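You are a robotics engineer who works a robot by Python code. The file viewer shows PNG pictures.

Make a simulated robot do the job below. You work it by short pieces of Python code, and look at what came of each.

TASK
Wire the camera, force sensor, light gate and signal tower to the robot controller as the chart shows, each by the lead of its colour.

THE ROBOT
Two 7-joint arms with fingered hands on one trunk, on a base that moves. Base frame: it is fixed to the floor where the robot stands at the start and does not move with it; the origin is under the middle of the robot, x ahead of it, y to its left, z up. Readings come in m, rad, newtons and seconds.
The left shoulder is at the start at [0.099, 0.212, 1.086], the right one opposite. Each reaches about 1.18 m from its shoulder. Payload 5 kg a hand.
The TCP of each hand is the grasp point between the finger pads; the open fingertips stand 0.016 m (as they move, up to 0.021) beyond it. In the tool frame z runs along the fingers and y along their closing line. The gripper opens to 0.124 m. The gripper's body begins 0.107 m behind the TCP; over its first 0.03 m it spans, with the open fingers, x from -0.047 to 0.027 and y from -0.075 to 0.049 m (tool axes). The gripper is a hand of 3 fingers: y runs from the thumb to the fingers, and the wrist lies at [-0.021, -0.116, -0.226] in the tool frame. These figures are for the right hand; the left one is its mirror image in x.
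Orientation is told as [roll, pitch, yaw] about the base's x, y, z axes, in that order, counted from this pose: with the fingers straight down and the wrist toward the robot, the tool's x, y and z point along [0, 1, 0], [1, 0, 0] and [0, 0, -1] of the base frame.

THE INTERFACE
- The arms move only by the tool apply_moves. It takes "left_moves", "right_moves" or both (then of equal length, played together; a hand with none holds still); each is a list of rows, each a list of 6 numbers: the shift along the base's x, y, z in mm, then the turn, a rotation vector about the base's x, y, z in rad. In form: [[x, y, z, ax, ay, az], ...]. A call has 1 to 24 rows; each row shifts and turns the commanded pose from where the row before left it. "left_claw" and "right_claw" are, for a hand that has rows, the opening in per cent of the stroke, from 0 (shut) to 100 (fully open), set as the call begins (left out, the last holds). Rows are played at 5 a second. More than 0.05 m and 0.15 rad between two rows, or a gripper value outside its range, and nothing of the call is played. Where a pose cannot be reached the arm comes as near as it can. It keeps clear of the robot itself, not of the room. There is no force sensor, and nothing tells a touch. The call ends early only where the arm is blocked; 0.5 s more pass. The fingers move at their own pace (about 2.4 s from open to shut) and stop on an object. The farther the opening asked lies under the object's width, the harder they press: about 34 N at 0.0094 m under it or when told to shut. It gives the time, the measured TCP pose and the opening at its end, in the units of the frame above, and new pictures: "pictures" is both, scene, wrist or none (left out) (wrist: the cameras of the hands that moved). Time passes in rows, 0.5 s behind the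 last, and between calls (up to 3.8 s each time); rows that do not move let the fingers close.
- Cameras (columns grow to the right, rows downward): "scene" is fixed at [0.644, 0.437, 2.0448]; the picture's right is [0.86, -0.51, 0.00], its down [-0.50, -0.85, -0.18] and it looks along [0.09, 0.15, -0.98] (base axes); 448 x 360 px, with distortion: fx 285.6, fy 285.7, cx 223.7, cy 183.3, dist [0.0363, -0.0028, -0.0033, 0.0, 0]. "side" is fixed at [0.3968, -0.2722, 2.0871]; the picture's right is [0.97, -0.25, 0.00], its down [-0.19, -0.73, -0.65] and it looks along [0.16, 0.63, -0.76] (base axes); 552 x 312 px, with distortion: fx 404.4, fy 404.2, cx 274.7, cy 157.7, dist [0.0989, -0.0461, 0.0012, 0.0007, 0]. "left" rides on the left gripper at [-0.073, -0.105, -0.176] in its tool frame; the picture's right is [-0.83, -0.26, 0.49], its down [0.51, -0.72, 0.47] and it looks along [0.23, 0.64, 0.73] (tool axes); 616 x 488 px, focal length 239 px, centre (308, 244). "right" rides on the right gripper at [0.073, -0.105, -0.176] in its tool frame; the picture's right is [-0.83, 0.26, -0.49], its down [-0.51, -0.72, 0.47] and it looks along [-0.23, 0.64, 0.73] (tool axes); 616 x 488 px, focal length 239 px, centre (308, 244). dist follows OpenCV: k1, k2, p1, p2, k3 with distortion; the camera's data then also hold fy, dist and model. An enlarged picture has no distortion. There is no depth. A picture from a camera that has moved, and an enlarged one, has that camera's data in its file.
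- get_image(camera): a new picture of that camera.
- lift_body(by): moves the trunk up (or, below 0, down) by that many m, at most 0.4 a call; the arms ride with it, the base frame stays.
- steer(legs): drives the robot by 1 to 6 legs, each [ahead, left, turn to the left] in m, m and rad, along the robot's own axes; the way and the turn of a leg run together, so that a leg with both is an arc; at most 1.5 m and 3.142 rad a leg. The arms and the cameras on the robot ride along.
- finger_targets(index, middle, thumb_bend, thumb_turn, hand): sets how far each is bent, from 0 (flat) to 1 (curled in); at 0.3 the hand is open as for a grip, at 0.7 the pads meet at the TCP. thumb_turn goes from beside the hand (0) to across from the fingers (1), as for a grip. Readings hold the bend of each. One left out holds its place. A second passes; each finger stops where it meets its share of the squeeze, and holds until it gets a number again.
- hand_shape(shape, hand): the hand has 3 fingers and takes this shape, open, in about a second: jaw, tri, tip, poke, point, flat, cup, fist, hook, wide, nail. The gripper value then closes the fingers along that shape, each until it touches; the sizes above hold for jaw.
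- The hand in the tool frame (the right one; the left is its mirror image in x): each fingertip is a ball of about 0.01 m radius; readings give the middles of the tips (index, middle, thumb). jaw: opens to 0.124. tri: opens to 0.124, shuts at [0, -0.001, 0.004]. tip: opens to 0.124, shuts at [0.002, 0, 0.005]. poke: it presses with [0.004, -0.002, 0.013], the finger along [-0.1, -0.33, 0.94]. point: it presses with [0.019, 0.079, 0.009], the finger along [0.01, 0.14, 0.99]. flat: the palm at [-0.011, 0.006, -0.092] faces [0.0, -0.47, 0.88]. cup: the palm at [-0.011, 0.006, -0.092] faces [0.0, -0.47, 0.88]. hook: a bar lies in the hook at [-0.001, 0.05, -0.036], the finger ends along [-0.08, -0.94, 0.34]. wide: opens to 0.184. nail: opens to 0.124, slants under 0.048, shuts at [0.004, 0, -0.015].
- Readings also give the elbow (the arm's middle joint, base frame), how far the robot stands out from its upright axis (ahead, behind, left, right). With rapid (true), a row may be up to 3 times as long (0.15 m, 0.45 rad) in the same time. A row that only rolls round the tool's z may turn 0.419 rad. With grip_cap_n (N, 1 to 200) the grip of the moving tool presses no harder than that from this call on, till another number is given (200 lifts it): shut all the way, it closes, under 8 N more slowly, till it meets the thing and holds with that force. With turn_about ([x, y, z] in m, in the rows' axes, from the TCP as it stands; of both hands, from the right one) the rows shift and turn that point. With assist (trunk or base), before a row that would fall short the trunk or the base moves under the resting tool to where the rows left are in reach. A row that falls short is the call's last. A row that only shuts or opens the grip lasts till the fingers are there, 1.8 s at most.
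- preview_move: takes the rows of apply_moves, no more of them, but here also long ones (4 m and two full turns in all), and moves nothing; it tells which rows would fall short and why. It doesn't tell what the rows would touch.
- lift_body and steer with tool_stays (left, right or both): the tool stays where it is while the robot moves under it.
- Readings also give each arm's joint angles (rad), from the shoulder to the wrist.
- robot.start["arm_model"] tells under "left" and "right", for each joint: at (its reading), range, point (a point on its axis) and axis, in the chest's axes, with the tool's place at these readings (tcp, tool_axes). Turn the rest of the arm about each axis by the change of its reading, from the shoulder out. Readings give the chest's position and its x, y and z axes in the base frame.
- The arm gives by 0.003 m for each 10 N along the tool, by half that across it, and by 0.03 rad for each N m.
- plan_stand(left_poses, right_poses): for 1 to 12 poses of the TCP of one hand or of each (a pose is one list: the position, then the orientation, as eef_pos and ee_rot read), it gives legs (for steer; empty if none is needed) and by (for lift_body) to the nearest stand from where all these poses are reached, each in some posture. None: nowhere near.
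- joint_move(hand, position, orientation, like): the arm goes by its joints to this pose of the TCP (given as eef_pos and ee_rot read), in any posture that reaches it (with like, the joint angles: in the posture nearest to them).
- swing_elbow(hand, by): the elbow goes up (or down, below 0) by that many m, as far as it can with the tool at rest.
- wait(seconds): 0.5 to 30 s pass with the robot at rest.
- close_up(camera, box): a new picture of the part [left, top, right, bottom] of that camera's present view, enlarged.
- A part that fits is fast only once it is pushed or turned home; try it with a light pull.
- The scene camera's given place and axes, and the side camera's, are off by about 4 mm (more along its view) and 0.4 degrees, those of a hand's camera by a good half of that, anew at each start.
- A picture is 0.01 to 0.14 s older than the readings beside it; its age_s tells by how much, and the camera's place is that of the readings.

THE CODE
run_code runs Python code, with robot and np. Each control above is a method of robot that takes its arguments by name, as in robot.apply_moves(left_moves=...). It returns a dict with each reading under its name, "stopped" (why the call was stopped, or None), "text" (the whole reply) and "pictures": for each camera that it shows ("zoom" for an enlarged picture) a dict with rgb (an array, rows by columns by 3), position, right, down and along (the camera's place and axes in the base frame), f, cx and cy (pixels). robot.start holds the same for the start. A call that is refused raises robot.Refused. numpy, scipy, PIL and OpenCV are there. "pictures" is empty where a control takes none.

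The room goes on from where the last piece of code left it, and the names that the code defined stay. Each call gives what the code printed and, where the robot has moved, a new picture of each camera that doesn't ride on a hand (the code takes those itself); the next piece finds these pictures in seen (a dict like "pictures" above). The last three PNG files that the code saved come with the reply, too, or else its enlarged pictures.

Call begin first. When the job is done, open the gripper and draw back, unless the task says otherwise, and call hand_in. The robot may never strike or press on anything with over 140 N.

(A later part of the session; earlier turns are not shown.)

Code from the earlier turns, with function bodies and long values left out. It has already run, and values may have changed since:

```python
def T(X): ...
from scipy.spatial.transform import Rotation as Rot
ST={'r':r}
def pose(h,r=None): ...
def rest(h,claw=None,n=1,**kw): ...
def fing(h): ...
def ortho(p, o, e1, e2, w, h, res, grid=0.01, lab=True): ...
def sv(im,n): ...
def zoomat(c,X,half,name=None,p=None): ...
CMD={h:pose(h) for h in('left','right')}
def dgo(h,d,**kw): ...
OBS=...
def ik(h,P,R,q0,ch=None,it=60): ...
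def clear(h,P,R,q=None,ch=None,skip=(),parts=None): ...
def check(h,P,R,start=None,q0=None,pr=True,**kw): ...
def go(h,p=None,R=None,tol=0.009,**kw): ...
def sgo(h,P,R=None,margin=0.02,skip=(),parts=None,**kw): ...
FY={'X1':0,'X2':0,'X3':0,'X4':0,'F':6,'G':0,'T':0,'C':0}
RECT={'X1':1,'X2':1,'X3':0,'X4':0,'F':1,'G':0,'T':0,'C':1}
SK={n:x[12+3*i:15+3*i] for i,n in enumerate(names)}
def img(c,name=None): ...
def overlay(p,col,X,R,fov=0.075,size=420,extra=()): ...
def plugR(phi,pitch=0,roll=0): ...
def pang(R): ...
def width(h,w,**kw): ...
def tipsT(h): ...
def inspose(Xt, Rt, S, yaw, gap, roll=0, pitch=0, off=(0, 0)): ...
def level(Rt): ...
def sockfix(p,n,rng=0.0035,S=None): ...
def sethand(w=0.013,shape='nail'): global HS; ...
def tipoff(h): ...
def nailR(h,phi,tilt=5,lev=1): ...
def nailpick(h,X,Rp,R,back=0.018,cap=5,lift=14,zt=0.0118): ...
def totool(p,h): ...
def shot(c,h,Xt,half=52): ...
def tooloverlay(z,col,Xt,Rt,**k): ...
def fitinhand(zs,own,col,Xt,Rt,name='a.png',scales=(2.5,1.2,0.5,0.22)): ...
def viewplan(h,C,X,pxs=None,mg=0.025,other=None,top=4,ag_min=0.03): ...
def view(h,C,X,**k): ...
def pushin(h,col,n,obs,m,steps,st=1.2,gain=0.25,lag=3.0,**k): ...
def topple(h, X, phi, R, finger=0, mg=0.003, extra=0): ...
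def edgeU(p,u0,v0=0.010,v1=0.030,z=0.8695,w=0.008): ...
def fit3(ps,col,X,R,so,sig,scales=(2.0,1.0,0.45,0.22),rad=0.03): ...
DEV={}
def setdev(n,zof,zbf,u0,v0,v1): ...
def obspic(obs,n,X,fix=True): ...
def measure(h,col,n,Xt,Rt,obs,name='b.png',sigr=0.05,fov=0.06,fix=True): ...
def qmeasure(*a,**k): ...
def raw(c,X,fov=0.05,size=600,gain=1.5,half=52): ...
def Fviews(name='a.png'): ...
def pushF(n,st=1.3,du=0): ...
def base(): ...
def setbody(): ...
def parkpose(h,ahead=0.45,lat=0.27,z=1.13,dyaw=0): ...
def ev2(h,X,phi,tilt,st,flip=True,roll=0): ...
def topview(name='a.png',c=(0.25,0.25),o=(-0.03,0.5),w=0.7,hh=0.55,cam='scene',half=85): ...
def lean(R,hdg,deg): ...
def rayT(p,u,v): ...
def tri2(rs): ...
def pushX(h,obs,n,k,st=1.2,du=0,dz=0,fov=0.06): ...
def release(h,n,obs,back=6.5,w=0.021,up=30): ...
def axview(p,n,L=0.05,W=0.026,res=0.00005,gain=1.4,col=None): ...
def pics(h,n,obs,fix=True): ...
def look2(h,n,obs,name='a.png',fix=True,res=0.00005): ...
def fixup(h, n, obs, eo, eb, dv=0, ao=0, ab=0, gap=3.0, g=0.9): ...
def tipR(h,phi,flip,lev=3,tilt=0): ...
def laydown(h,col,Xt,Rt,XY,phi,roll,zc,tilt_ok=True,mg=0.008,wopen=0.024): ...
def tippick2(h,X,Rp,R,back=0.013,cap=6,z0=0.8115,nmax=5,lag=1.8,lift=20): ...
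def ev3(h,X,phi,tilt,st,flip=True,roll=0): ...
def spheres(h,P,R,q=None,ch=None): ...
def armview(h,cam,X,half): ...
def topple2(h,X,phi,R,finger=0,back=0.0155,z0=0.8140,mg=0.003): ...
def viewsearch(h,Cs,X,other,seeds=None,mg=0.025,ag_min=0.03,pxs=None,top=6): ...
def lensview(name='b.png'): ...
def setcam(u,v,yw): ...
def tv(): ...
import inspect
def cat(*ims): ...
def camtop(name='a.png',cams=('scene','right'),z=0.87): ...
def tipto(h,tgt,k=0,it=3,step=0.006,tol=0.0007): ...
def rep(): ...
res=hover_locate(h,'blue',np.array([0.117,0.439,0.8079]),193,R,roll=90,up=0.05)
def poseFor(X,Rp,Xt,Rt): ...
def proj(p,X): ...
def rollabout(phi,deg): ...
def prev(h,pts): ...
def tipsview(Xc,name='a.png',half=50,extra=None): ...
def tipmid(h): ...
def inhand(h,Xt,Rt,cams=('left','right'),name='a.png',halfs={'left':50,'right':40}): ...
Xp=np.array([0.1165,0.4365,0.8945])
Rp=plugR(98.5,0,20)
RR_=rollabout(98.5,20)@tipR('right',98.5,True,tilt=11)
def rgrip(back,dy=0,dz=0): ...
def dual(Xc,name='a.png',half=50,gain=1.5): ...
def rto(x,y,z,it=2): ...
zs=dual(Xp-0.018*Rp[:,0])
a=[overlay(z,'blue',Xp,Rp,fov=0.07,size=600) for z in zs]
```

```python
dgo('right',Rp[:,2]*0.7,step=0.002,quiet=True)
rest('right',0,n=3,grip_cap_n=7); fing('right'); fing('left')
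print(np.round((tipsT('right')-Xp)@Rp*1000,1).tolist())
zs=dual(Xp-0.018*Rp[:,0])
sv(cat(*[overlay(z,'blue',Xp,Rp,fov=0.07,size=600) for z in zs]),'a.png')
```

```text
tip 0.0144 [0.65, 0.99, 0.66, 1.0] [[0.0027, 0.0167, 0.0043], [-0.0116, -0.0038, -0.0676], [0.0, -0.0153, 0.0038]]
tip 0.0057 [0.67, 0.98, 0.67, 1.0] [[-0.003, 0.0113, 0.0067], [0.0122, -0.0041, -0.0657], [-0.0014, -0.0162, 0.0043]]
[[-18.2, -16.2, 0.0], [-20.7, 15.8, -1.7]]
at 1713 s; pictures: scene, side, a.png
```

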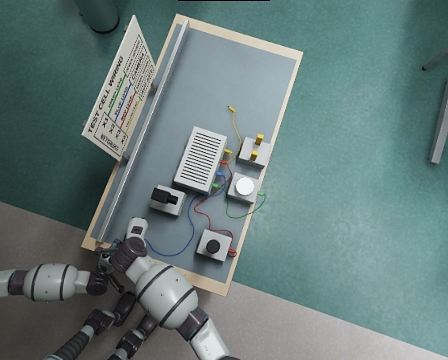

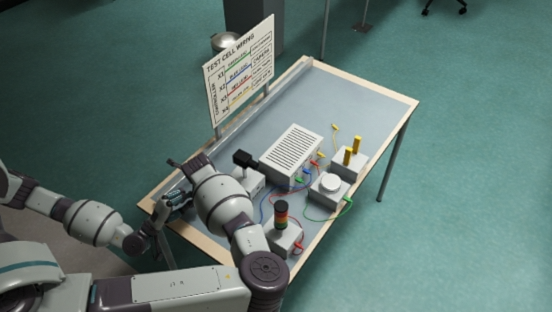

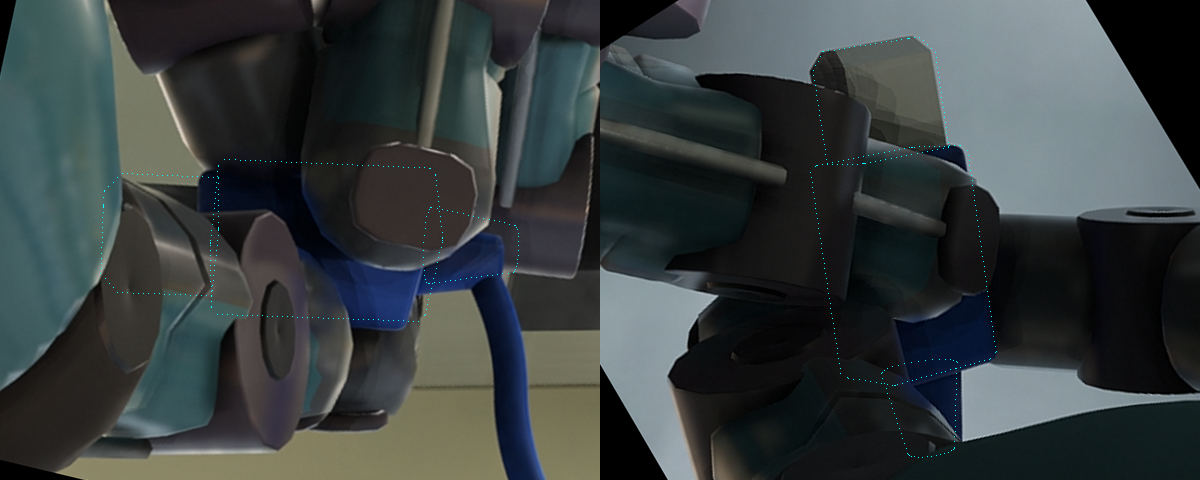

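```python
rest('right',0,n=2,grip_cap_n=12); fing('right')
width('left',0.019); fing('left'); fing('right')
dgo('left',Rp@np.array([12,4,0]),step=0.003,quiet=True)
dgo('left',Rp@np.array([25,25,0]),step=0.008,quiet=True)
h='right'
P,Rm=pose(h); Xt=Rm.T@(Xp-P); Rt=Rm.T@Rp
Xt,Rt,o=inhand(h,Xt,Rt,halfs={'left':45,'right':50})
fing('right')
```

```text
tip 0.0122 [0.66, 1.0, 0.67, 1.0] [[0.003, 0.0144, 0.0052], [-0.0121, -0.003, -0.0708], [0.0, -0.0153, 0.0038]]
tip 0.0188 [0.63, 0.93, 0.64, 1.0] [[-0.0013, 0.0194, 0.0042], [0.0134, -0.0051, -0.0561], [-0.0003, -0.0209, 0.0042]]
tip 0.0121 [0.65, 1.0, 0.67, 1.0] [[0.0029, 0.0159, 0.005], [-0.0121, -0.003, -0.0708], [0.0, -0.014, 0.0026]]
plug [0.116  0.4371 0.894 ] [100.7   0.   15.4] (340, 0.51) tips in plug frame mm [[-19.0, -14.8, -1.4], [-21.1, 15.1, 1.3]]
tip 0.0121 [0.65, 1.0, 0.67, 1.0] [[0.0029, 0.0159, 0.005], [-0.0121, -0.003, -0.0708], [0.0, -0.014, 0.0026]]
at 1718 s; pictures: scene, side, a.png
```

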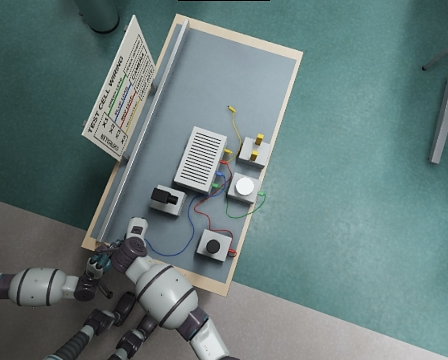

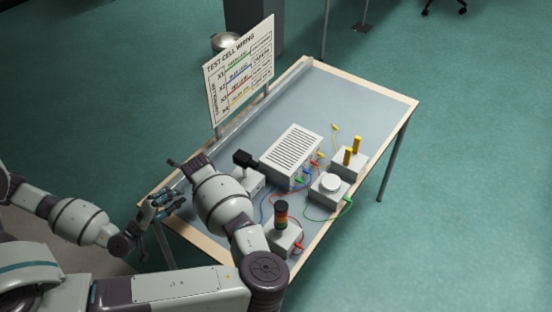

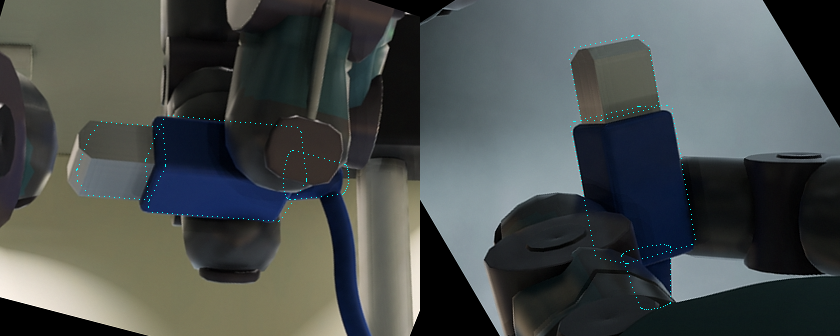

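```python
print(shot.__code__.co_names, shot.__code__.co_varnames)
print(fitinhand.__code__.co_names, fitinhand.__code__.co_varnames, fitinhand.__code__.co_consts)
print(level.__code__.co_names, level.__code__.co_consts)
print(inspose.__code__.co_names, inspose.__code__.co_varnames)
rest('right',0,grip_cap_n=15)
sethand(0.0154,'tip')
sgo('left',pose('left')[0]+np.array([-0.09,0.07,0.04]),CMD['left'][1],margin=0.005,quiet=True,step=0.015)
P,R=poseFor(np.array([0.14,0.41,0.90]),plugR(100,0,0),Xt,Rt)
sgo(h,P,R,step=0.008)
p=img('left'); print(T(p['position'])); sv(cat(p['rgb'],img('right')['rgb']),'a.png')
```

```text
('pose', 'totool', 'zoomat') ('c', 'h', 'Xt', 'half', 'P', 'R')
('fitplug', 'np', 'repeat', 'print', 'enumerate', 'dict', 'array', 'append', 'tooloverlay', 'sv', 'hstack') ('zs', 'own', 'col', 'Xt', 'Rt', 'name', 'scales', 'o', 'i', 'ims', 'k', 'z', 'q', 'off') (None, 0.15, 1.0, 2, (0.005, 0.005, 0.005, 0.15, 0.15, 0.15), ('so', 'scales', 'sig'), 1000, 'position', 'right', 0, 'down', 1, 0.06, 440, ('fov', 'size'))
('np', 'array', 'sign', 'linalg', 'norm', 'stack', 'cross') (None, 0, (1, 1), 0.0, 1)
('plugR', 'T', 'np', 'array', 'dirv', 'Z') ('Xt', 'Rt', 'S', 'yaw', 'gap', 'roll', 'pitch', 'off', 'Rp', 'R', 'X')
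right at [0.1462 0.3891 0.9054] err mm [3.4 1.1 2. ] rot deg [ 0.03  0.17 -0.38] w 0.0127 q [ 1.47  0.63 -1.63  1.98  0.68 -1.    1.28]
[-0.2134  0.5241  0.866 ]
at 1722 s; pictures: scene, side, a.png
```

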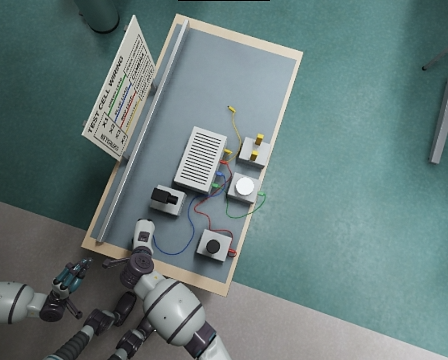

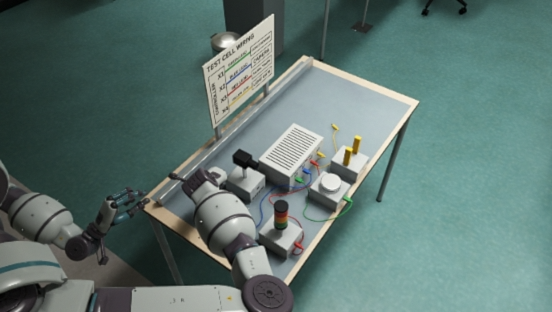

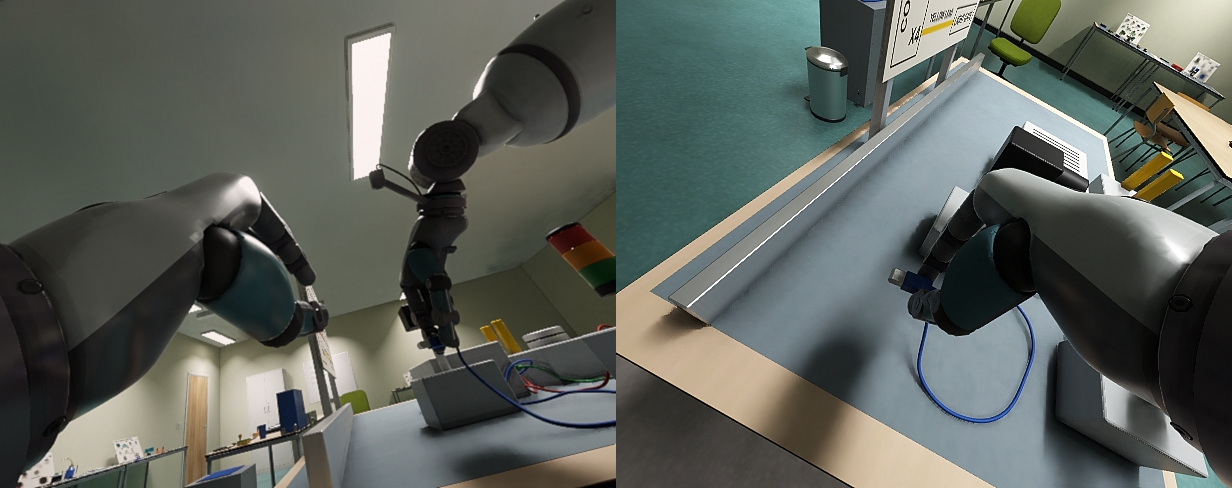

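```python
z_own=shot('right',h,Xt,52); z1=shot('left',h,Xt,26)
P,R=poseFor(np.array([0.10,0.43,0.90]),plugR(163,-5,0),Xt,Rt)
sgo(h,P,R,step=0.01,quiet=True)
z2=shot('left',h,Xt,26)
res=fitinhand([z_own,z1,z2],0,'blue',Xt,Rt,name='b.png')
print(res)
P,Rm=pose(h)
z3=zoomat('left',P+Rm@Xt,20)
sv(cat(overlay(z3,'blue',P+Rm@res[0],Rm@res[1],fov=0.05,size=700),raw('left',P+Rm@Xt,fov=0.05,size=700,half=20,gain=2.0)),'a.png')
print(pang(Rm@res[1]), np.round((tipsT(h)-(P+Rm@res[0]))@(Rm@res[1])*1000,1))
```

```text
Traceback (most recent call last):
  File "code340", line 5, in <module>
    res=fitinhand([z_own,z1,z2],0,'blue',Xt,Rt,name='b.png')
  File "code100", line 13, in fitinhand
    Xt,Rt,i=fitplug(zs,col,Xt,Rt,so=np.repeat([0.15 if o else 1.0 for o in own],2),scales=scales,sig=(.005,.005,.005,.15,.15,.15));print(Xt*1000,i);print(Rt)
                                                                           ^^^
TypeError: 'int' object is not iterable
at 1725 s; pictures: scene, side, 3893_zoom.png, 3895_zoom.png, 3899_zoom.png
```

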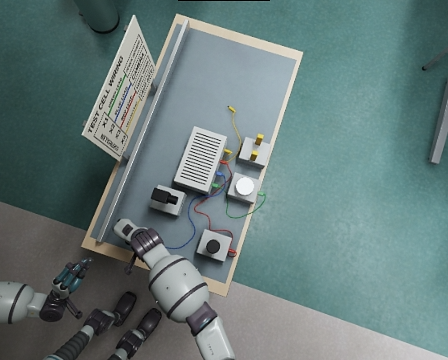

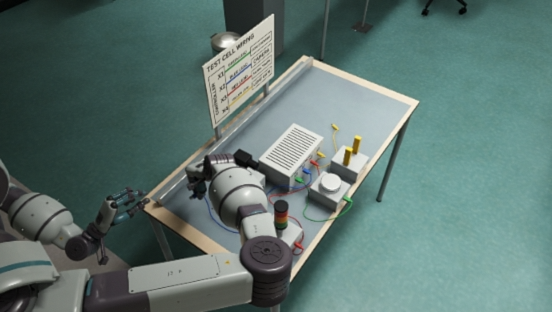

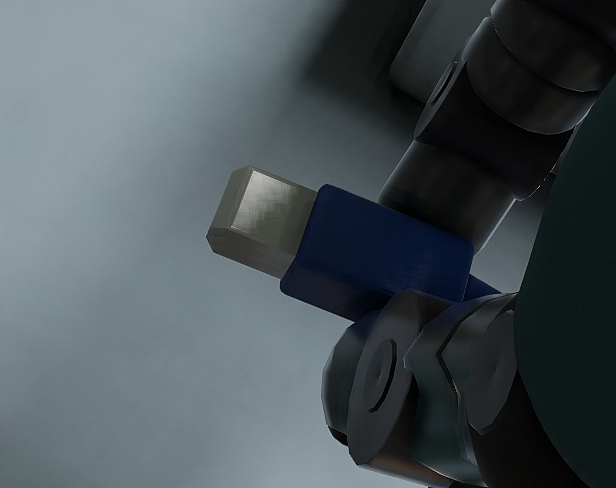

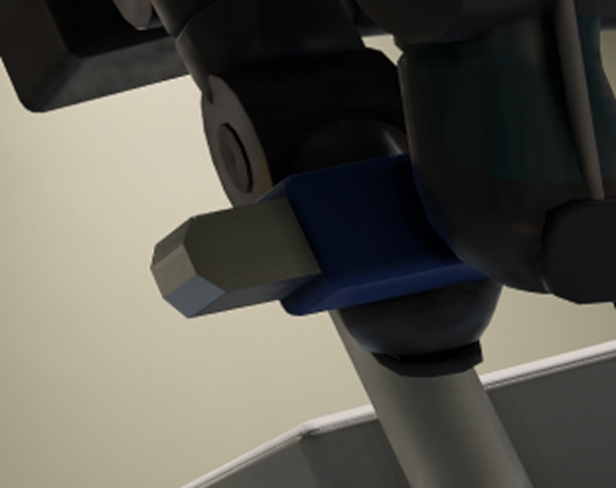

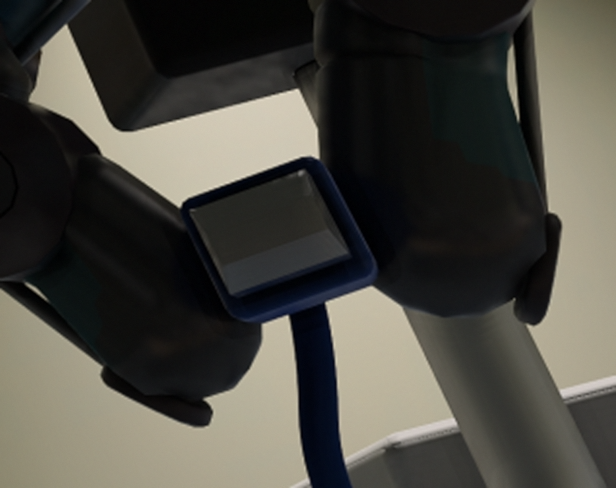

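```python
res=fitinhand([z_own,z1,z2],[1,0,0],'blue',Xt,Rt,name='b.png')
P,Rm=pose(h); Xg=P+Rm@res[0]; Rg=Rm@res[1]
z3=zoomat('left',Xg,20)
Rl=plugR(pang(Rg)[0],pang(Rg)[1],0)
im=ortho(z3,Xg-0.02*Rl[:,1]+0.016*Rl[:,2],Rl[:,1],-Rl[:,2],0.04,0.032,0.00005,grid=1.0,lab=False)
im=np.ascontiguousarray(np.clip(np.asarray(im)*2.5,0,255).astype(np.uint8))
for y in range(0,640,40): im[y,::4]=(0,255,255)
for x in range(0,800,40): im[::4,x]=(0,255,255)
sv(im,'a.png')
print(pang(Rg), np.round((tipsT(h)-Xg)@Rg*1000,1))
```

```text
[22.4548  0.3589  8.0901] (220, 0.53, array([-0. , -0. ,  0.2, -0.3,  0. ,  0. ]))
[[ 0.9831 -0.029   0.1808]
 [-0.035  -0.9989  0.0302]
 [ 0.1797 -0.036  -0.9831]]
[162.3  -3.7   3.5] [[-19.7 -14.2  -0. ]
 [-20.6  16.8   0.6]]
at 1725 s; pictures: b.png, a.png
```

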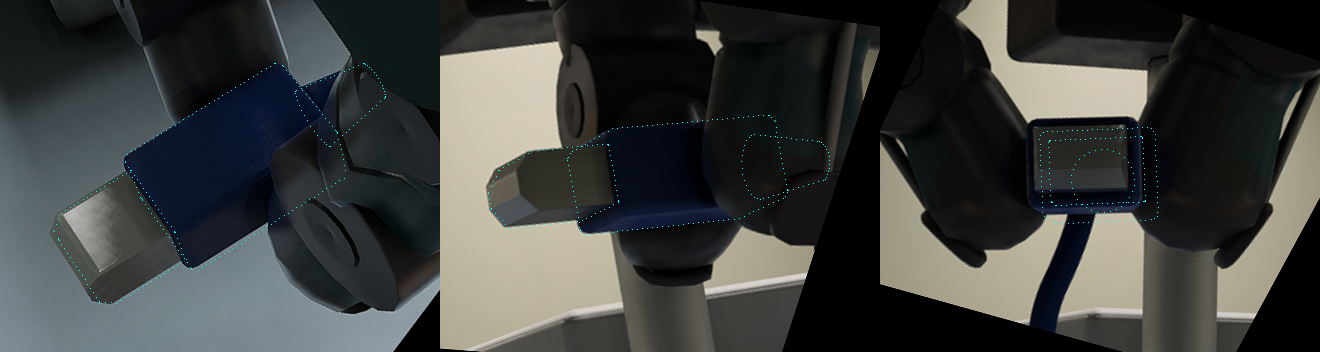

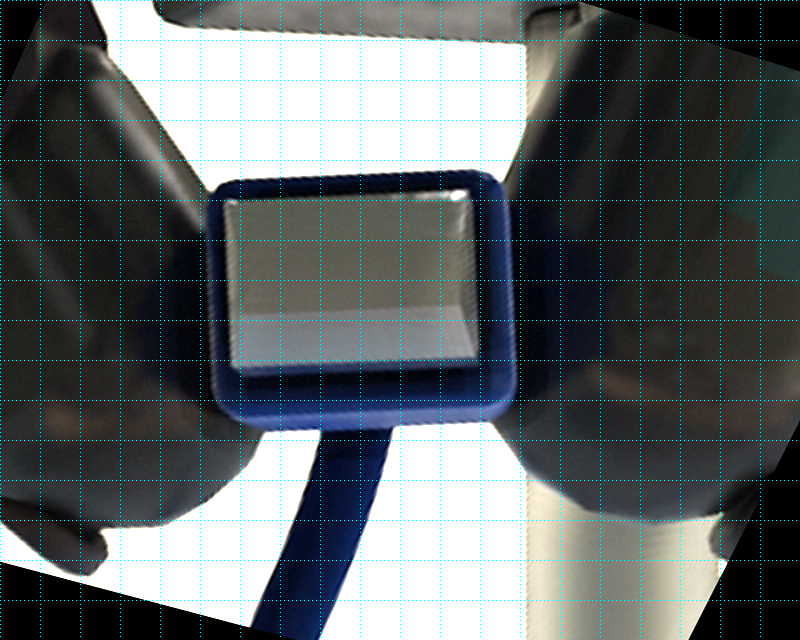

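```python
Xt,Rt=res[0],res[1]@Rot.from_rotvec([np.radians(-0.6),0,0]).as_matrix()
n='C'; col='blue'
P,R=poseFor(np.array([0.15,0.36,0.90]),plugR(100,0,0),Xt,Rt)
sgo(h,P,R,step=0.012,quiet=True)
q0=np.array(ST['r']['right_joint angles']); print(q0)
print(inspose(Xt,Rt,SK['C'],FY['C'],0.02))
for gap in [0.04,0.03,0.02,0.01,0.0]:
    P,R=inspose(Xt,Rt,SK['C'],FY['C'],gap)
    for sd in [q0,np.array([1.7,0.7,-1.9,1.6,0.9,-0.9,1.2])]:
        q,e=ik('right',P,R,sd,it=150)[:2]
        print(gap,np.round(q,2),[ (k,)+tuple(clear('right',P,R,q,skip=tuple(o for o in OBS if o!=k))[::2]) for k in ['lens','ctl','cam','col']])
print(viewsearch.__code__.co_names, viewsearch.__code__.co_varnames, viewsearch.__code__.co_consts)
```

```text
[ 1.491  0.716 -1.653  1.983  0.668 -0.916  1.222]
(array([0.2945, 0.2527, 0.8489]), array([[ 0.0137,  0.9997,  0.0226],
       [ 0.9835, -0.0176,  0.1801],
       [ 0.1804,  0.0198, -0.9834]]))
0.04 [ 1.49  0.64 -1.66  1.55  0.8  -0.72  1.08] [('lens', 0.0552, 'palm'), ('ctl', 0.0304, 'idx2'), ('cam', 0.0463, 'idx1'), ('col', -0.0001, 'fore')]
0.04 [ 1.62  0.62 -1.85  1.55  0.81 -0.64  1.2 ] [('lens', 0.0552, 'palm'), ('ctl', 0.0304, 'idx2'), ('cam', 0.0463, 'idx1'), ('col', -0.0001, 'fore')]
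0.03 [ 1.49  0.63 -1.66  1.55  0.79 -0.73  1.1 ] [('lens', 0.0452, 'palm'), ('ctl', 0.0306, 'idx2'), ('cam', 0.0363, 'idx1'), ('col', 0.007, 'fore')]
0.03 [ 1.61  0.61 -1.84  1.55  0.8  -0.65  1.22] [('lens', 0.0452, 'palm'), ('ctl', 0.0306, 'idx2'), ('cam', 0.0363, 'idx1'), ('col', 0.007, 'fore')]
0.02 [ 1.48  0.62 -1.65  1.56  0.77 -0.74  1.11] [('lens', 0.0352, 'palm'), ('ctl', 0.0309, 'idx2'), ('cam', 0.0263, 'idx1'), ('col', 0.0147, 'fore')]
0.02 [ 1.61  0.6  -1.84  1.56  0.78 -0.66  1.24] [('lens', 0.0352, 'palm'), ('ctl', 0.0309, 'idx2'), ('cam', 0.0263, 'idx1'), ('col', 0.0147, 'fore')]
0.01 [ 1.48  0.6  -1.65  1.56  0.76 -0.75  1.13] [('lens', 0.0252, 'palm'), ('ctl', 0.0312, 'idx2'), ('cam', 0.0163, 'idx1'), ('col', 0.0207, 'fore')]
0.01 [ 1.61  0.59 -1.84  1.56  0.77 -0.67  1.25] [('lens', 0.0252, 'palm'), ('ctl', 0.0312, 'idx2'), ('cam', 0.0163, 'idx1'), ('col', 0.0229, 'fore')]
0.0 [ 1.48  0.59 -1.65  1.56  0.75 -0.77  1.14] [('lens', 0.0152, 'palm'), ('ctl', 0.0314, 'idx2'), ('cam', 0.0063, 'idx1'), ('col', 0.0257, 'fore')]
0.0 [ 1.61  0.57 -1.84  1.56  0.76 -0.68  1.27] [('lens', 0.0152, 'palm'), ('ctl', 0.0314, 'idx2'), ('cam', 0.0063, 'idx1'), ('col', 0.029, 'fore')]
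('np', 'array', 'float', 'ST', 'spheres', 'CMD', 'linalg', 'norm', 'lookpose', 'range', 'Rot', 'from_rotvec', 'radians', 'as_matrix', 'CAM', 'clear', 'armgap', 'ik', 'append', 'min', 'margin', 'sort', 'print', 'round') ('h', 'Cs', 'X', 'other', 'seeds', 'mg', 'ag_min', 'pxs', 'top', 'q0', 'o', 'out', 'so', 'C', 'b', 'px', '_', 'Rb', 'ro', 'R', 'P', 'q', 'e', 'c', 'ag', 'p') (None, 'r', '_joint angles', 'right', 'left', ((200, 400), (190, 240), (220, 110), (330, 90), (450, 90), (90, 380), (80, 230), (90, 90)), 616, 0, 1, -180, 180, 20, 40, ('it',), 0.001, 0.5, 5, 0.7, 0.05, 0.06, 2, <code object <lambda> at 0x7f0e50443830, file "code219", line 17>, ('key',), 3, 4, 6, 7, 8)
at 1728 s; pictures: scene, side
```

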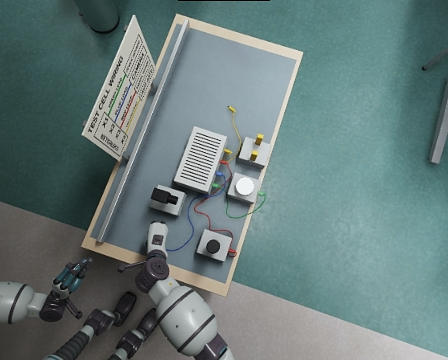

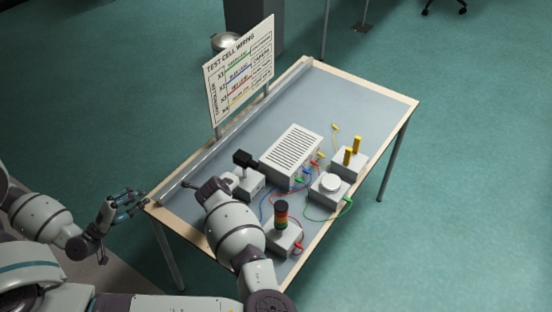

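```python
print(DEV); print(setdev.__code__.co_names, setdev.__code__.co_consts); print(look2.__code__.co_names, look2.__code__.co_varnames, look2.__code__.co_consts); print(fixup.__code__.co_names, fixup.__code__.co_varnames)
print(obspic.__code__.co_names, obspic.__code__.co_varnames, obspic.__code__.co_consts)
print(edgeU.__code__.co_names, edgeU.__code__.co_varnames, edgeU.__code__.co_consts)
P,R=inspose(Xt,Rt,SK['C'],FY['C'],0.02); q,e=ik('right',P,R,q0,it=150)[:2]
so=spheres('right',P,R,q)
Cs=[(u,v,z) for u in (-0.08,-0.02,0.04) for v in (0.235,0.265) for z in (0.87,0.91)]
VS=viewsearch('left',Cs,SK['C']+[0,-0.01,0],so,top=8)
```

```text
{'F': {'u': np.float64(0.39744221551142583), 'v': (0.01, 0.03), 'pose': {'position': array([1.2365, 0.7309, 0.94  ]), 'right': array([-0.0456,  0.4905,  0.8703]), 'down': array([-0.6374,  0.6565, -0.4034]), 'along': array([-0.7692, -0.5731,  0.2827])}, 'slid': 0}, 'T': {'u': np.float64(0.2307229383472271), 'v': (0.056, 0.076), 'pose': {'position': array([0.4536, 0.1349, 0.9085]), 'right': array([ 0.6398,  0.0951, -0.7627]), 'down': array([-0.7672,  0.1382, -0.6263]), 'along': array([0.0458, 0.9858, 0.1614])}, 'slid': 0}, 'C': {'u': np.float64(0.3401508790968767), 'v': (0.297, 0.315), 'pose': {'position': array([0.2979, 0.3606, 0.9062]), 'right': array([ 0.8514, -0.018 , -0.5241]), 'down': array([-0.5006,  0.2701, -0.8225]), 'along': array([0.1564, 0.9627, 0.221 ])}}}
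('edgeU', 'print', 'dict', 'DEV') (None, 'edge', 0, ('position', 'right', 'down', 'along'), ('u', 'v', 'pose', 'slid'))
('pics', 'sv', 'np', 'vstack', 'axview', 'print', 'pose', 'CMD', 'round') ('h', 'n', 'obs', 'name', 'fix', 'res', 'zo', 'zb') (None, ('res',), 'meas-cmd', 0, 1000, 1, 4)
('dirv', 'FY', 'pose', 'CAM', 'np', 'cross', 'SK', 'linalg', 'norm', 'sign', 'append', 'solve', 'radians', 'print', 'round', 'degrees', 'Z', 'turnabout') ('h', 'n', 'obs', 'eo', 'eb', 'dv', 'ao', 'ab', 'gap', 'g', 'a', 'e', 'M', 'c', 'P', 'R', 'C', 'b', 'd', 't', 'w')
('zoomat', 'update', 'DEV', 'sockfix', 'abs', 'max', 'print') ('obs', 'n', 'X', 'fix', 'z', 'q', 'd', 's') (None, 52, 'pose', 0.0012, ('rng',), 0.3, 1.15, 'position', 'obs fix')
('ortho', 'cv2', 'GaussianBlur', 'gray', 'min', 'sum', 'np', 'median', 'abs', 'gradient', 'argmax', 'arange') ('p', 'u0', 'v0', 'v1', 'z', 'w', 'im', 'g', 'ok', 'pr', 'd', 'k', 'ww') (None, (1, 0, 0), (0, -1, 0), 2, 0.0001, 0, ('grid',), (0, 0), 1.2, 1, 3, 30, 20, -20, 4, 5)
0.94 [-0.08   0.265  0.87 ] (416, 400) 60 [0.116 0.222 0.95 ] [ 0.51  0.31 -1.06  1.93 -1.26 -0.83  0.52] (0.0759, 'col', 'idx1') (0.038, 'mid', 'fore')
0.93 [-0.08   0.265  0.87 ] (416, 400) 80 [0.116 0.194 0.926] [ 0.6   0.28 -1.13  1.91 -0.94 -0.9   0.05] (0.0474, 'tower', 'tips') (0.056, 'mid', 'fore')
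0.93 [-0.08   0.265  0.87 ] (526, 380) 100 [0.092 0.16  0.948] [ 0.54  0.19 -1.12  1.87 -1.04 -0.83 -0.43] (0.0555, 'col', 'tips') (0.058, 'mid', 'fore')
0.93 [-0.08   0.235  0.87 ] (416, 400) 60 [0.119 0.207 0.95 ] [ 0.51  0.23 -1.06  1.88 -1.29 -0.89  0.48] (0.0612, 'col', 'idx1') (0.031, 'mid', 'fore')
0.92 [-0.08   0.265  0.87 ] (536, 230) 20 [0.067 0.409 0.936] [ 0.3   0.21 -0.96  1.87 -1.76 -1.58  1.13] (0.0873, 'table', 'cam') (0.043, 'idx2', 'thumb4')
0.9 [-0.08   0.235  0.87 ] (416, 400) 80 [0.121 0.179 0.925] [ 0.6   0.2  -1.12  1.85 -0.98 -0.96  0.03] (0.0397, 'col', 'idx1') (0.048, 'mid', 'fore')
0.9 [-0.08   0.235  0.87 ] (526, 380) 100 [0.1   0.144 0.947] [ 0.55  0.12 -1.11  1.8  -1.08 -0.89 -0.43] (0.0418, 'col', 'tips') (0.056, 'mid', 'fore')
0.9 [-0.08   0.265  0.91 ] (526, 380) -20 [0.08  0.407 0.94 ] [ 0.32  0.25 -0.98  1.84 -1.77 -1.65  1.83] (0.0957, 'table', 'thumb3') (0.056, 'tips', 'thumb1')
at 1728 s; pictures: none, as the robot has not moved
```

```python
S=SK['C']
def at(du,gap,dz): 
    P,R=inspose(Xt,Rt,S,FY['C'],gap); return P+np.array([du,0,dz]),R
way=[at(-0.12,0.0,0.06),at(-0.075,0.017,0.045),at(-0.03,0.02,0.025),at(0,0.02,0.012)]
prev_=CMD[h]; qq=np.array(ST['r']['right_joint angles'])
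for w_ in way:
    c_=check(h,w_[0],w_[1],start=prev_,q0=qq); prev_=w_; qq=c_[2]
```

```text
check right (0.0568, 'cam', 'idx1') ikerr 0.0000 arms (0.208, 'cam', 'idx1') q [ 1.49  0.79 -1.63  1.97  0.65 -0.94  1.29]
check right (0.0314, 'cam', 'tips') ikerr 0.0000 arms (0.245, 'cam', 'idx1') q [ 1.5   0.75 -1.63  1.83  0.71 -0.86  1.21]
check right (0.0279, 'cam', 'tips') ikerr 0.0000 arms (0.265, 'cam', 'tips') q [ 1.5   0.68 -1.64  1.68  0.75 -0.8   1.15]
check right (0.0224, 'col', 'fore') ikerr 0.0000 arms (0.28, 'cam', 'tips') q [ 1.5   0.62 -1.65  1.57  0.79 -0.76  1.11]
at 1728 s; pictures: none, as the robot has not moved
```

```python
for w_ in way: sgo(h,w_[0],w_[1],margin=0.012,step=0.01,quiet=True)
print(ST['r']['right_joint angles']); fing(h)
print(VS[4][:5] if False else [type(x) for x in VS[4]])
PLo,RLo=VS[7][4],VS[7][5]
print(PLo,RLo)
print(check('left',PLo,RLo))
```

```text
[1.501, 0.618, -1.648, 1.567, 0.787, -0.757, 1.117]
tip 0.0127 [0.67, 1.0, 0.67, 1.0] [[0.0035, 0.0152, 0.0051], [-0.0121, -0.003, -0.0708], [0.0018, -0.0157, 0.0032]]
[<class 'numpy.float64'>, <class 'numpy.ndarray'>, <class 'tuple'>, <class 'int'>, <class 'numpy.ndarray'>, <class 'numpy.ndarray'>, <class 'numpy.ndarray'>, <class 'tuple'>, <class 'tuple'>]
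[0.0803 0.4066 0.9403] [[-0.276   0.1268  0.9528]
 [ 0.8943  0.397   0.2063]
 [-0.3521  0.909  -0.223 ]]
check left (0.0662, 'rail', 'thumb1') ikerr 0.0000 arms (0.143, 'idx1', 'cam') q [ 0.33  0.25 -0.98  1.84 -1.77 -1.65  1.83]
((0.0662, 'rail', 'thumb1'), np.float64(2.2548842403393446e-05), array([ 0.3252,  0.2528, -0.9756,  1.8418, -1.7684, -1.6482,  1.8295]), (0.143, 'idx1', 'cam'))
at 1734 s; pictures: scene, side
```

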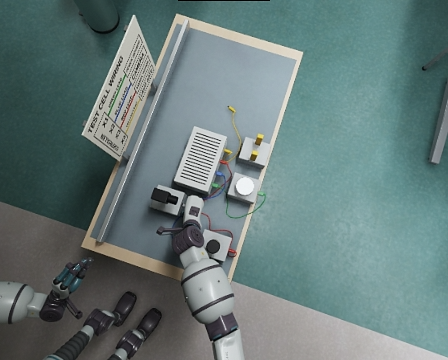

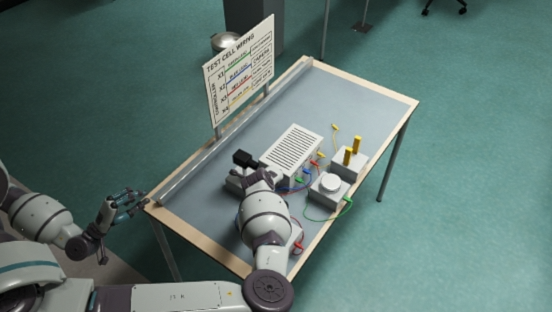

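```python
P,R=inspose(Xt,Rt,SK['C'],FY['C'],0.01); q,e=ik('right',P,R,np.array(ST['r']['right_joint angles']),it=150)[:2]
so=spheres('right',P,R,q)
Cs=[(u,v,z) for u in (-0.02,0.02) for v in (0.225,0.25) for z in (0.87,0.90)]
VS=viewsearch('left',Cs,SK['C']+[0,-0.01,0],so,top=8,pxs=((90,380),(80,230),(200,400),(90,90)))
```

```text
1.02 [-0.02  0.25  0.9 ] (526, 380) 0 [0.142 0.373 0.972] [ 0.44  0.25 -0.96  1.8  -1.76 -1.47  1.51] (0.0751, 'table', 'fore') (0.05, 'idx1', 'cam')
1.0 [-0.02  0.25  0.87] (526, 380) 0 [0.134 0.375 0.955] [ 0.43  0.25 -0.98  1.71 -1.86 -1.53  1.64] (0.0507, 'table', 'fore') (0.067, 'idx1', 'cam')
0.99 [-0.02  0.25  0.9 ] (416, 400) -20 [0.167 0.352 0.938] [ 0.47  0.27 -0.98  1.7  -1.69 -1.47  2.08] (0.034, 'table', 'fore') (0.058, 'idx2', 'cam')
0.99 [-0.02   0.225  0.9  ] (526, 380) 0 [0.133 0.359 0.973] [ 0.44  0.18 -0.96  1.75 -1.8  -1.52  1.46] (0.0794, 'table', 'fore') (0.046, 'idx1', 'cam')
0.97 [-0.02   0.225  0.9  ] (416, 400) -20 [0.158 0.341 0.939] [ 0.47  0.21 -0.98  1.66 -1.73 -1.52  2.03] (0.0393, 'table', 'fore') (0.054, 'idx1', 'cam')
0.96 [-0.02  0.25  0.9 ] (536, 230) 20 [0.126 0.4   0.955] [ 0.4   0.16 -0.91  1.85 -1.61 -1.56  0.97] (0.08, 'table', 'cam') (0.063, 'idx2', 'cam')
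0.95 [-0.02  0.25  0.87] (536, 230) 40 [0.127 0.369 0.975] [ 0.43  0.16 -0.95  1.79 -1.74 -1.45  0.78] (0.0497, 'table', 'cam') (0.042, 'idx2', 'cam')
0.95 [-0.02   0.225  0.87 ] (536, 230) 40 [0.117 0.356 0.974] [ 0.43  0.09 -0.94  1.74 -1.79 -1.51  0.76] (0.0497, 'table', 'cam') (0.046, 'idx1', 'cam')
at 1734 s; pictures: none, as the robot has not moved
```

```python
PLo,RLo=VS[5][4],VS[5][5]
print(check('left',PLo,RLo))
sgo('left',PLo,RLo,margin=0.02)
S=SK['C']
zb=zoomat('left',S+[0,-0.012,0],36); zo=zoomat('right',S+[0.015,-0.005,0.005],60)
sv(cat(np.clip(zb['rgb']*1.5,0,255).astype(np.uint8),zo['rgb']),'a.png')
print(T(zb['position']),T(zo['position']))
sv(img('left')['rgb'],'b.png')
```

```text
check left (0.0641, 'rail', 'thumb1') ikerr 0.0001 arms (0.075, 'idx2', 'cam') q [ 0.4   0.16 -0.9   1.85 -1.61 -1.55  0.97]
((0.0641, 'rail', 'thumb1'), np.float64(8.29406750280621e-05), array([ 0.3986,  0.1608, -0.9024,  1.8525, -1.6146, -1.5548,  0.9705]), (0.075, 'idx2', 'cam'))
left at [0.1268 0.4009 0.9563] err mm [0.8 1.4 1.7] rot deg [-0.1  -0.08 -0.14] w 0.0189 q [ 0.41  0.17 -0.92  1.86 -1.6  -1.57  0.97]
[-0.0209  0.2512  0.8995] [0.1863 0.297  1.0483]
at 1737 s; pictures: scene, side, a.png, b.png
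```

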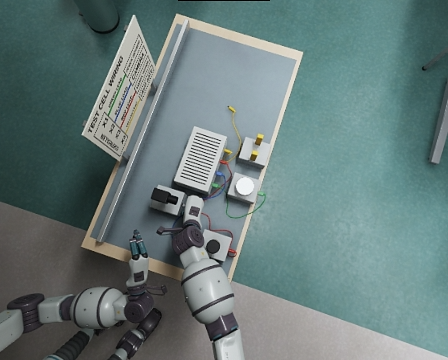

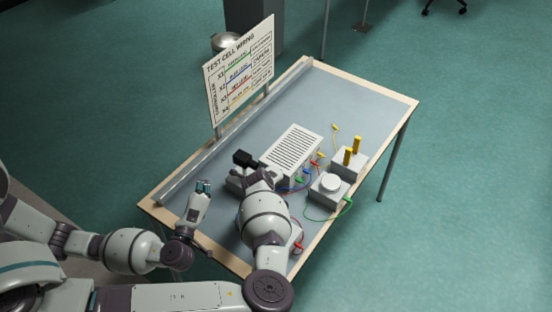

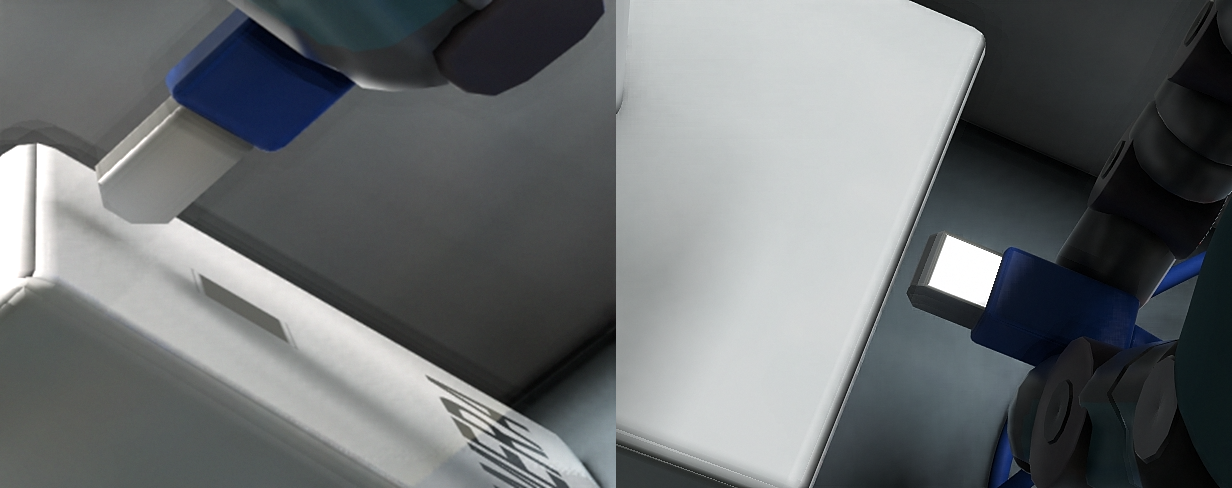

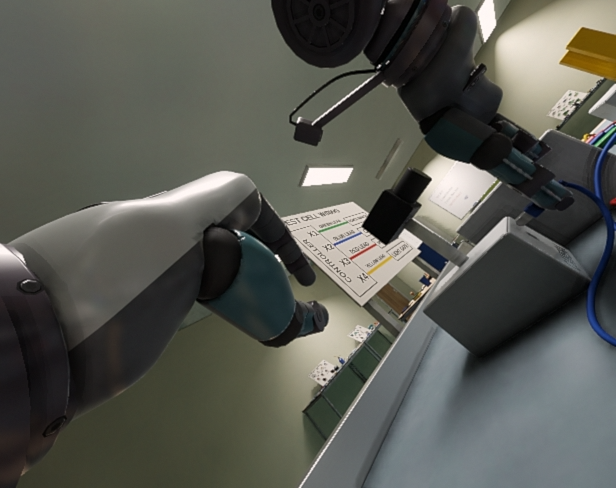

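```python
zo=zoomat('right',S+[0.003,0.005,0.025],80)
im=np.asarray(ortho(zo,np.array([0.24,0.33,0.8695]),np.array([1.,0,0]),np.array([0,-1.,0]),0.11,0.05,0.0001))
sv(im,'a.png')
print([round(edgeU(zo,0.343,v0,v0+0.01),5) for v0 in (0.301,0.31,0.32)])
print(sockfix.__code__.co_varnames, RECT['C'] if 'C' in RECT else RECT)
q=sockfix(zb,'C',0.004)
print(q[1:], T(q[0]['position']))
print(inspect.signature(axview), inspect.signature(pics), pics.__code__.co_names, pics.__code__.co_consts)
S=SK['C']
im=np.asarray(ortho(zb,S+np.array([-0.055,0,0.035]),np.array([1.,0,0]),np.array([0,0,-1.]),0.11,0.06,0.0001))
sv(np.clip(im*1.2,0,255).astype(np.uint8),'b.png')
```

```text
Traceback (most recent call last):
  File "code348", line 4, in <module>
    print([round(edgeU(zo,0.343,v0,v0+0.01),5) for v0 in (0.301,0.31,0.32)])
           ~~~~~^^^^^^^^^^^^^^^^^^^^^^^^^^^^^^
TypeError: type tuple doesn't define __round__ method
at 1737 s; pictures: a.png
```

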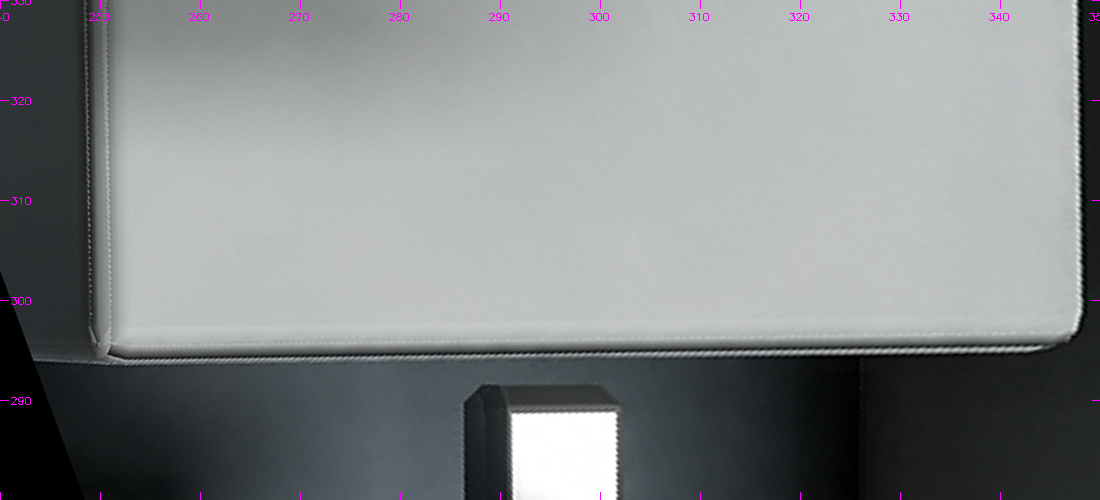

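```python
print([edgeU(zo,0.347,v0,v0+0.01) for v0 in (0.301,0.31,0.32)])
SK['C']=np.array([0.2996,0.2945,0.845]); S=SK['C']
OBS['cam']=('box',[0.2986,0.3535,0.835],[0.049,0.059,0.035],1.0)
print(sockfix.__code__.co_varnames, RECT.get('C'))
zb=zoomat('left',S+[0,-0.012,0],40)
q=sockfix(zb,'C',0.005)
print(q[1:], T(q[0]['position']), T(zb['position']))
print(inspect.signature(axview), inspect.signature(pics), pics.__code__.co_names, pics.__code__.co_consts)
ims=[]
for z in (zb,q[0]):
    im=np.asarray(ortho(z,S+np.array([-0.055,0,0.035]),np.array([1.,0,0]),np.array([0,0,-1.]),0.11,0.05,0.0001))
    ims.append(np.clip(im*1.2,0,255).astype(np.uint8))
sv(np.vstack(ims),'b.png')
```

```text
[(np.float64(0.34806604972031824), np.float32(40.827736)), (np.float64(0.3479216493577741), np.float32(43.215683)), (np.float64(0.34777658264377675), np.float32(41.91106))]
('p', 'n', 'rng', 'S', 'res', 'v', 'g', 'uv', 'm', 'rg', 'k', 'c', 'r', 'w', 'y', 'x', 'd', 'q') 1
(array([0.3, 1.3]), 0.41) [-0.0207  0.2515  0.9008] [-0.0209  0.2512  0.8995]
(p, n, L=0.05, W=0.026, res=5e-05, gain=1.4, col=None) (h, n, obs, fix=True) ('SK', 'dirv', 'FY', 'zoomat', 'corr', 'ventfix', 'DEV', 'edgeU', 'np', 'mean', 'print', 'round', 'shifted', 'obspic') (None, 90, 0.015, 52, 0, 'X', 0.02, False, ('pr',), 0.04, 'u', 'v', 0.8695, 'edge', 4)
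at 1737 s; pictures: b.png
```

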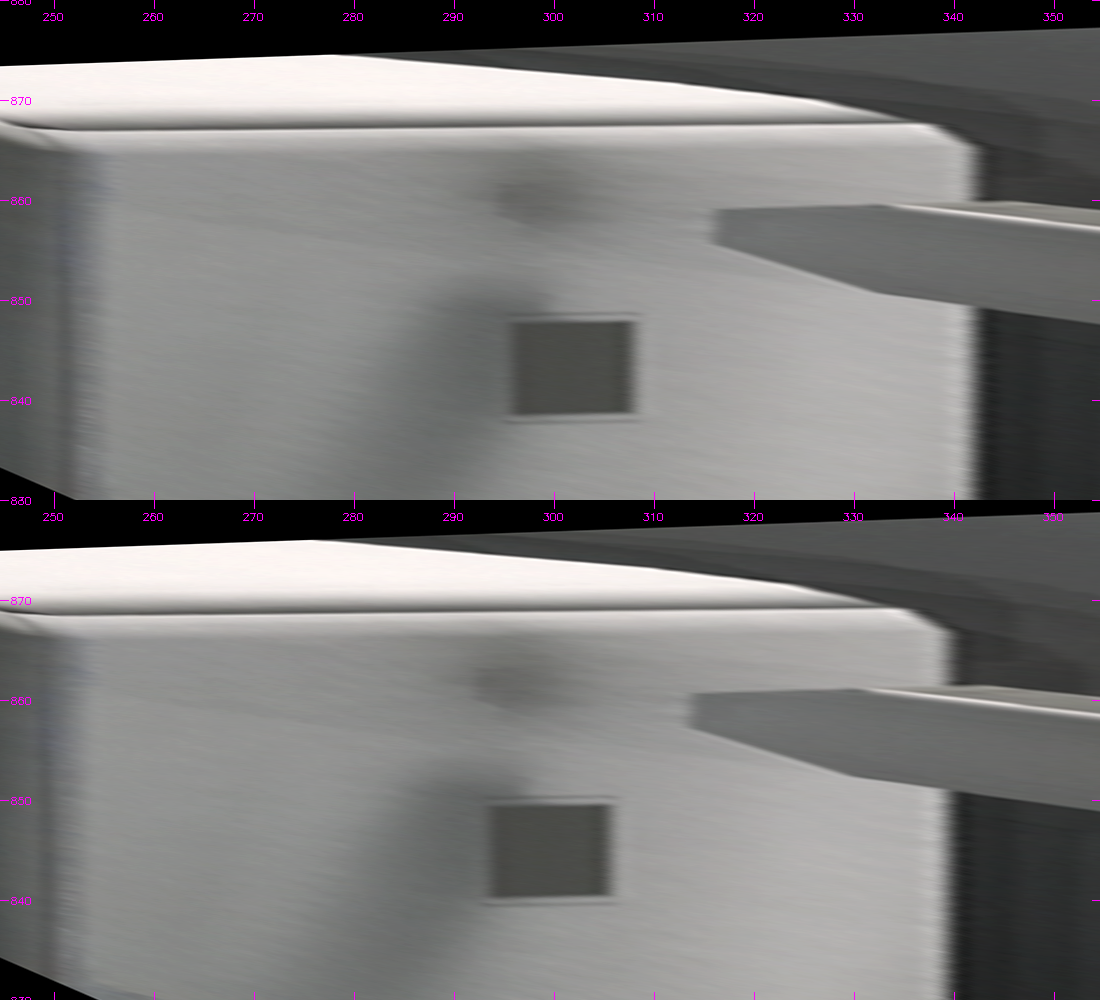

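```python
setdev('C',zo,q[0],0.348,0.301,0.319); print(DEV['C']['u'])
P,R=inspose(Xt,Rt,SK['C'],FY['C'],0.018)
sgo(h,P,R,margin=0.008,step=0.003,settle=2)
look2(h,'C','left')
sv(raw('left',np.array([0.2,0.16,1.02]),fov=0.3,size=600,half=120),'b.png') if False else None
sv(zoomat('side',np.array([0.2,0.15,1.0]),45)['rgb'],'b.png')
```

```text
edge (np.float64(0.3480056781690477), np.float32(41.401966))
0.3480056781690477
right at [0.3034 0.256  0.8521] err mm [4.4 3.  3.2] rot deg [ 0.26 -0.13 -0.45] w 0.0127 q [ 1.49  0.6  -1.65  1.54  0.78 -0.74  1.11]
edge 0.3464
obs fix [-0.9 -0.1] 0.55
meas-cmd [4.4 3.  3.2] [0.3034 0.256  0.8521]
at 1739 s; pictures: scene, side, a.png, b.png
```

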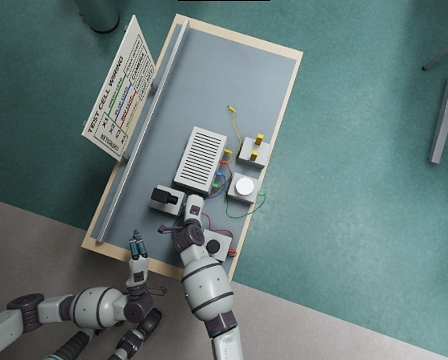

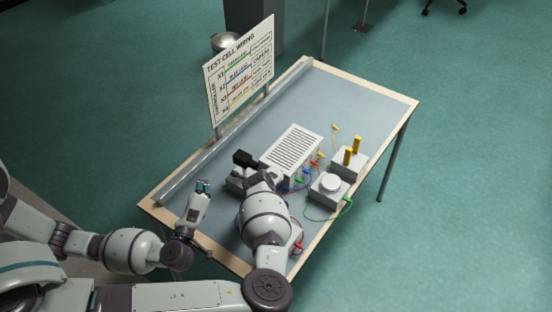

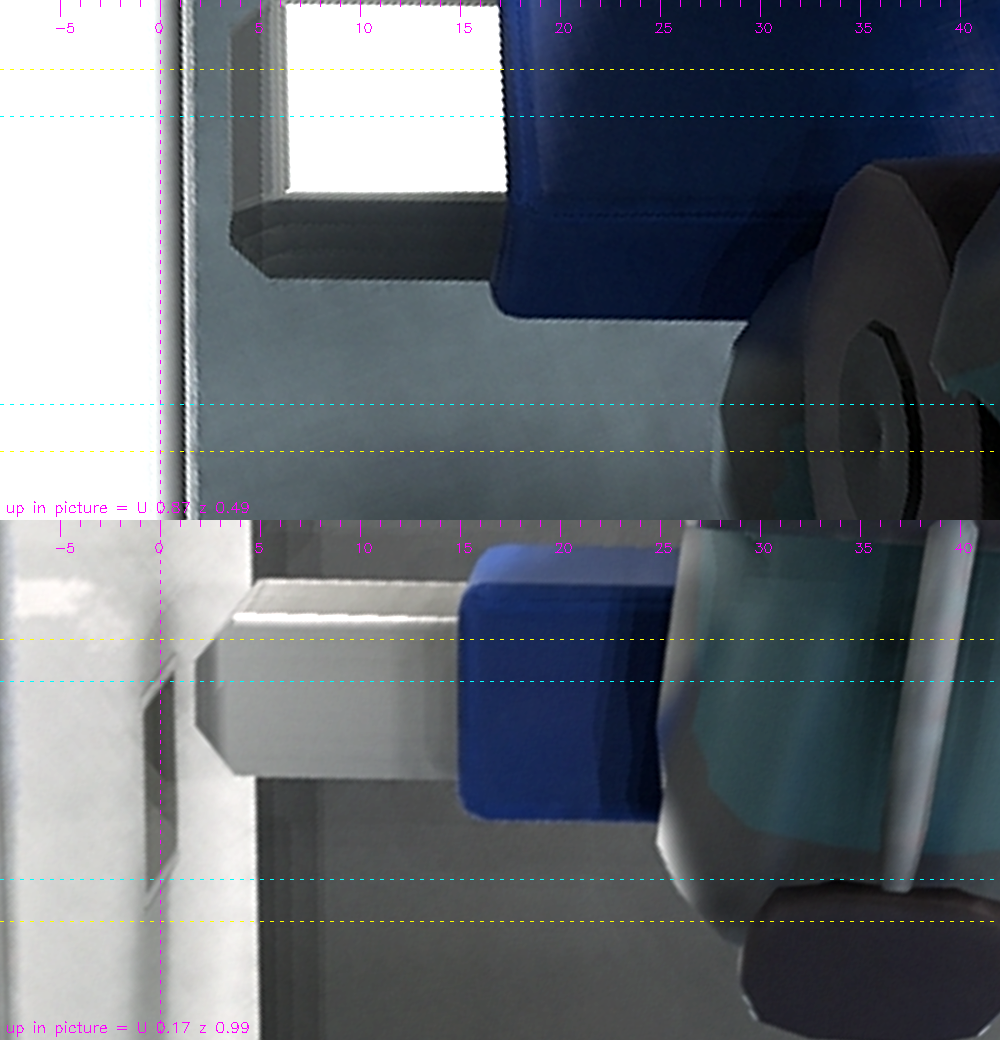

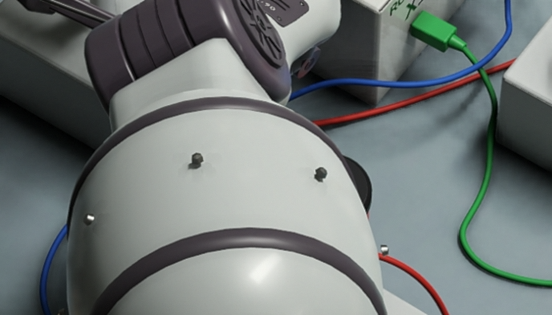

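```python
dgo(h,[-4.3,-1.2,-4.0],step=0.002,quiet=True)
look2(h,'C','left')
P,R=pose(h); qq=np.array(ST['r']['right_joint angles'])
print(clear(h,P,R,qq,skip=tuple(o for o in OBS if o!='col')))
sv(cat(img('right')['rgb'],zoomat('scene',np.array([0.19,0.1,0.9]),36)['rgb']),'b.png')
```

```text
edge 0.3475
obs fix [0. 0.] 0.62
meas-cmd [5.2 2.8 2.5] [0.2999 0.2545 0.8474]
(0.0151, 'col', 'fore')
at 1739 s; pictures: scene, side, a.png, b.png
```

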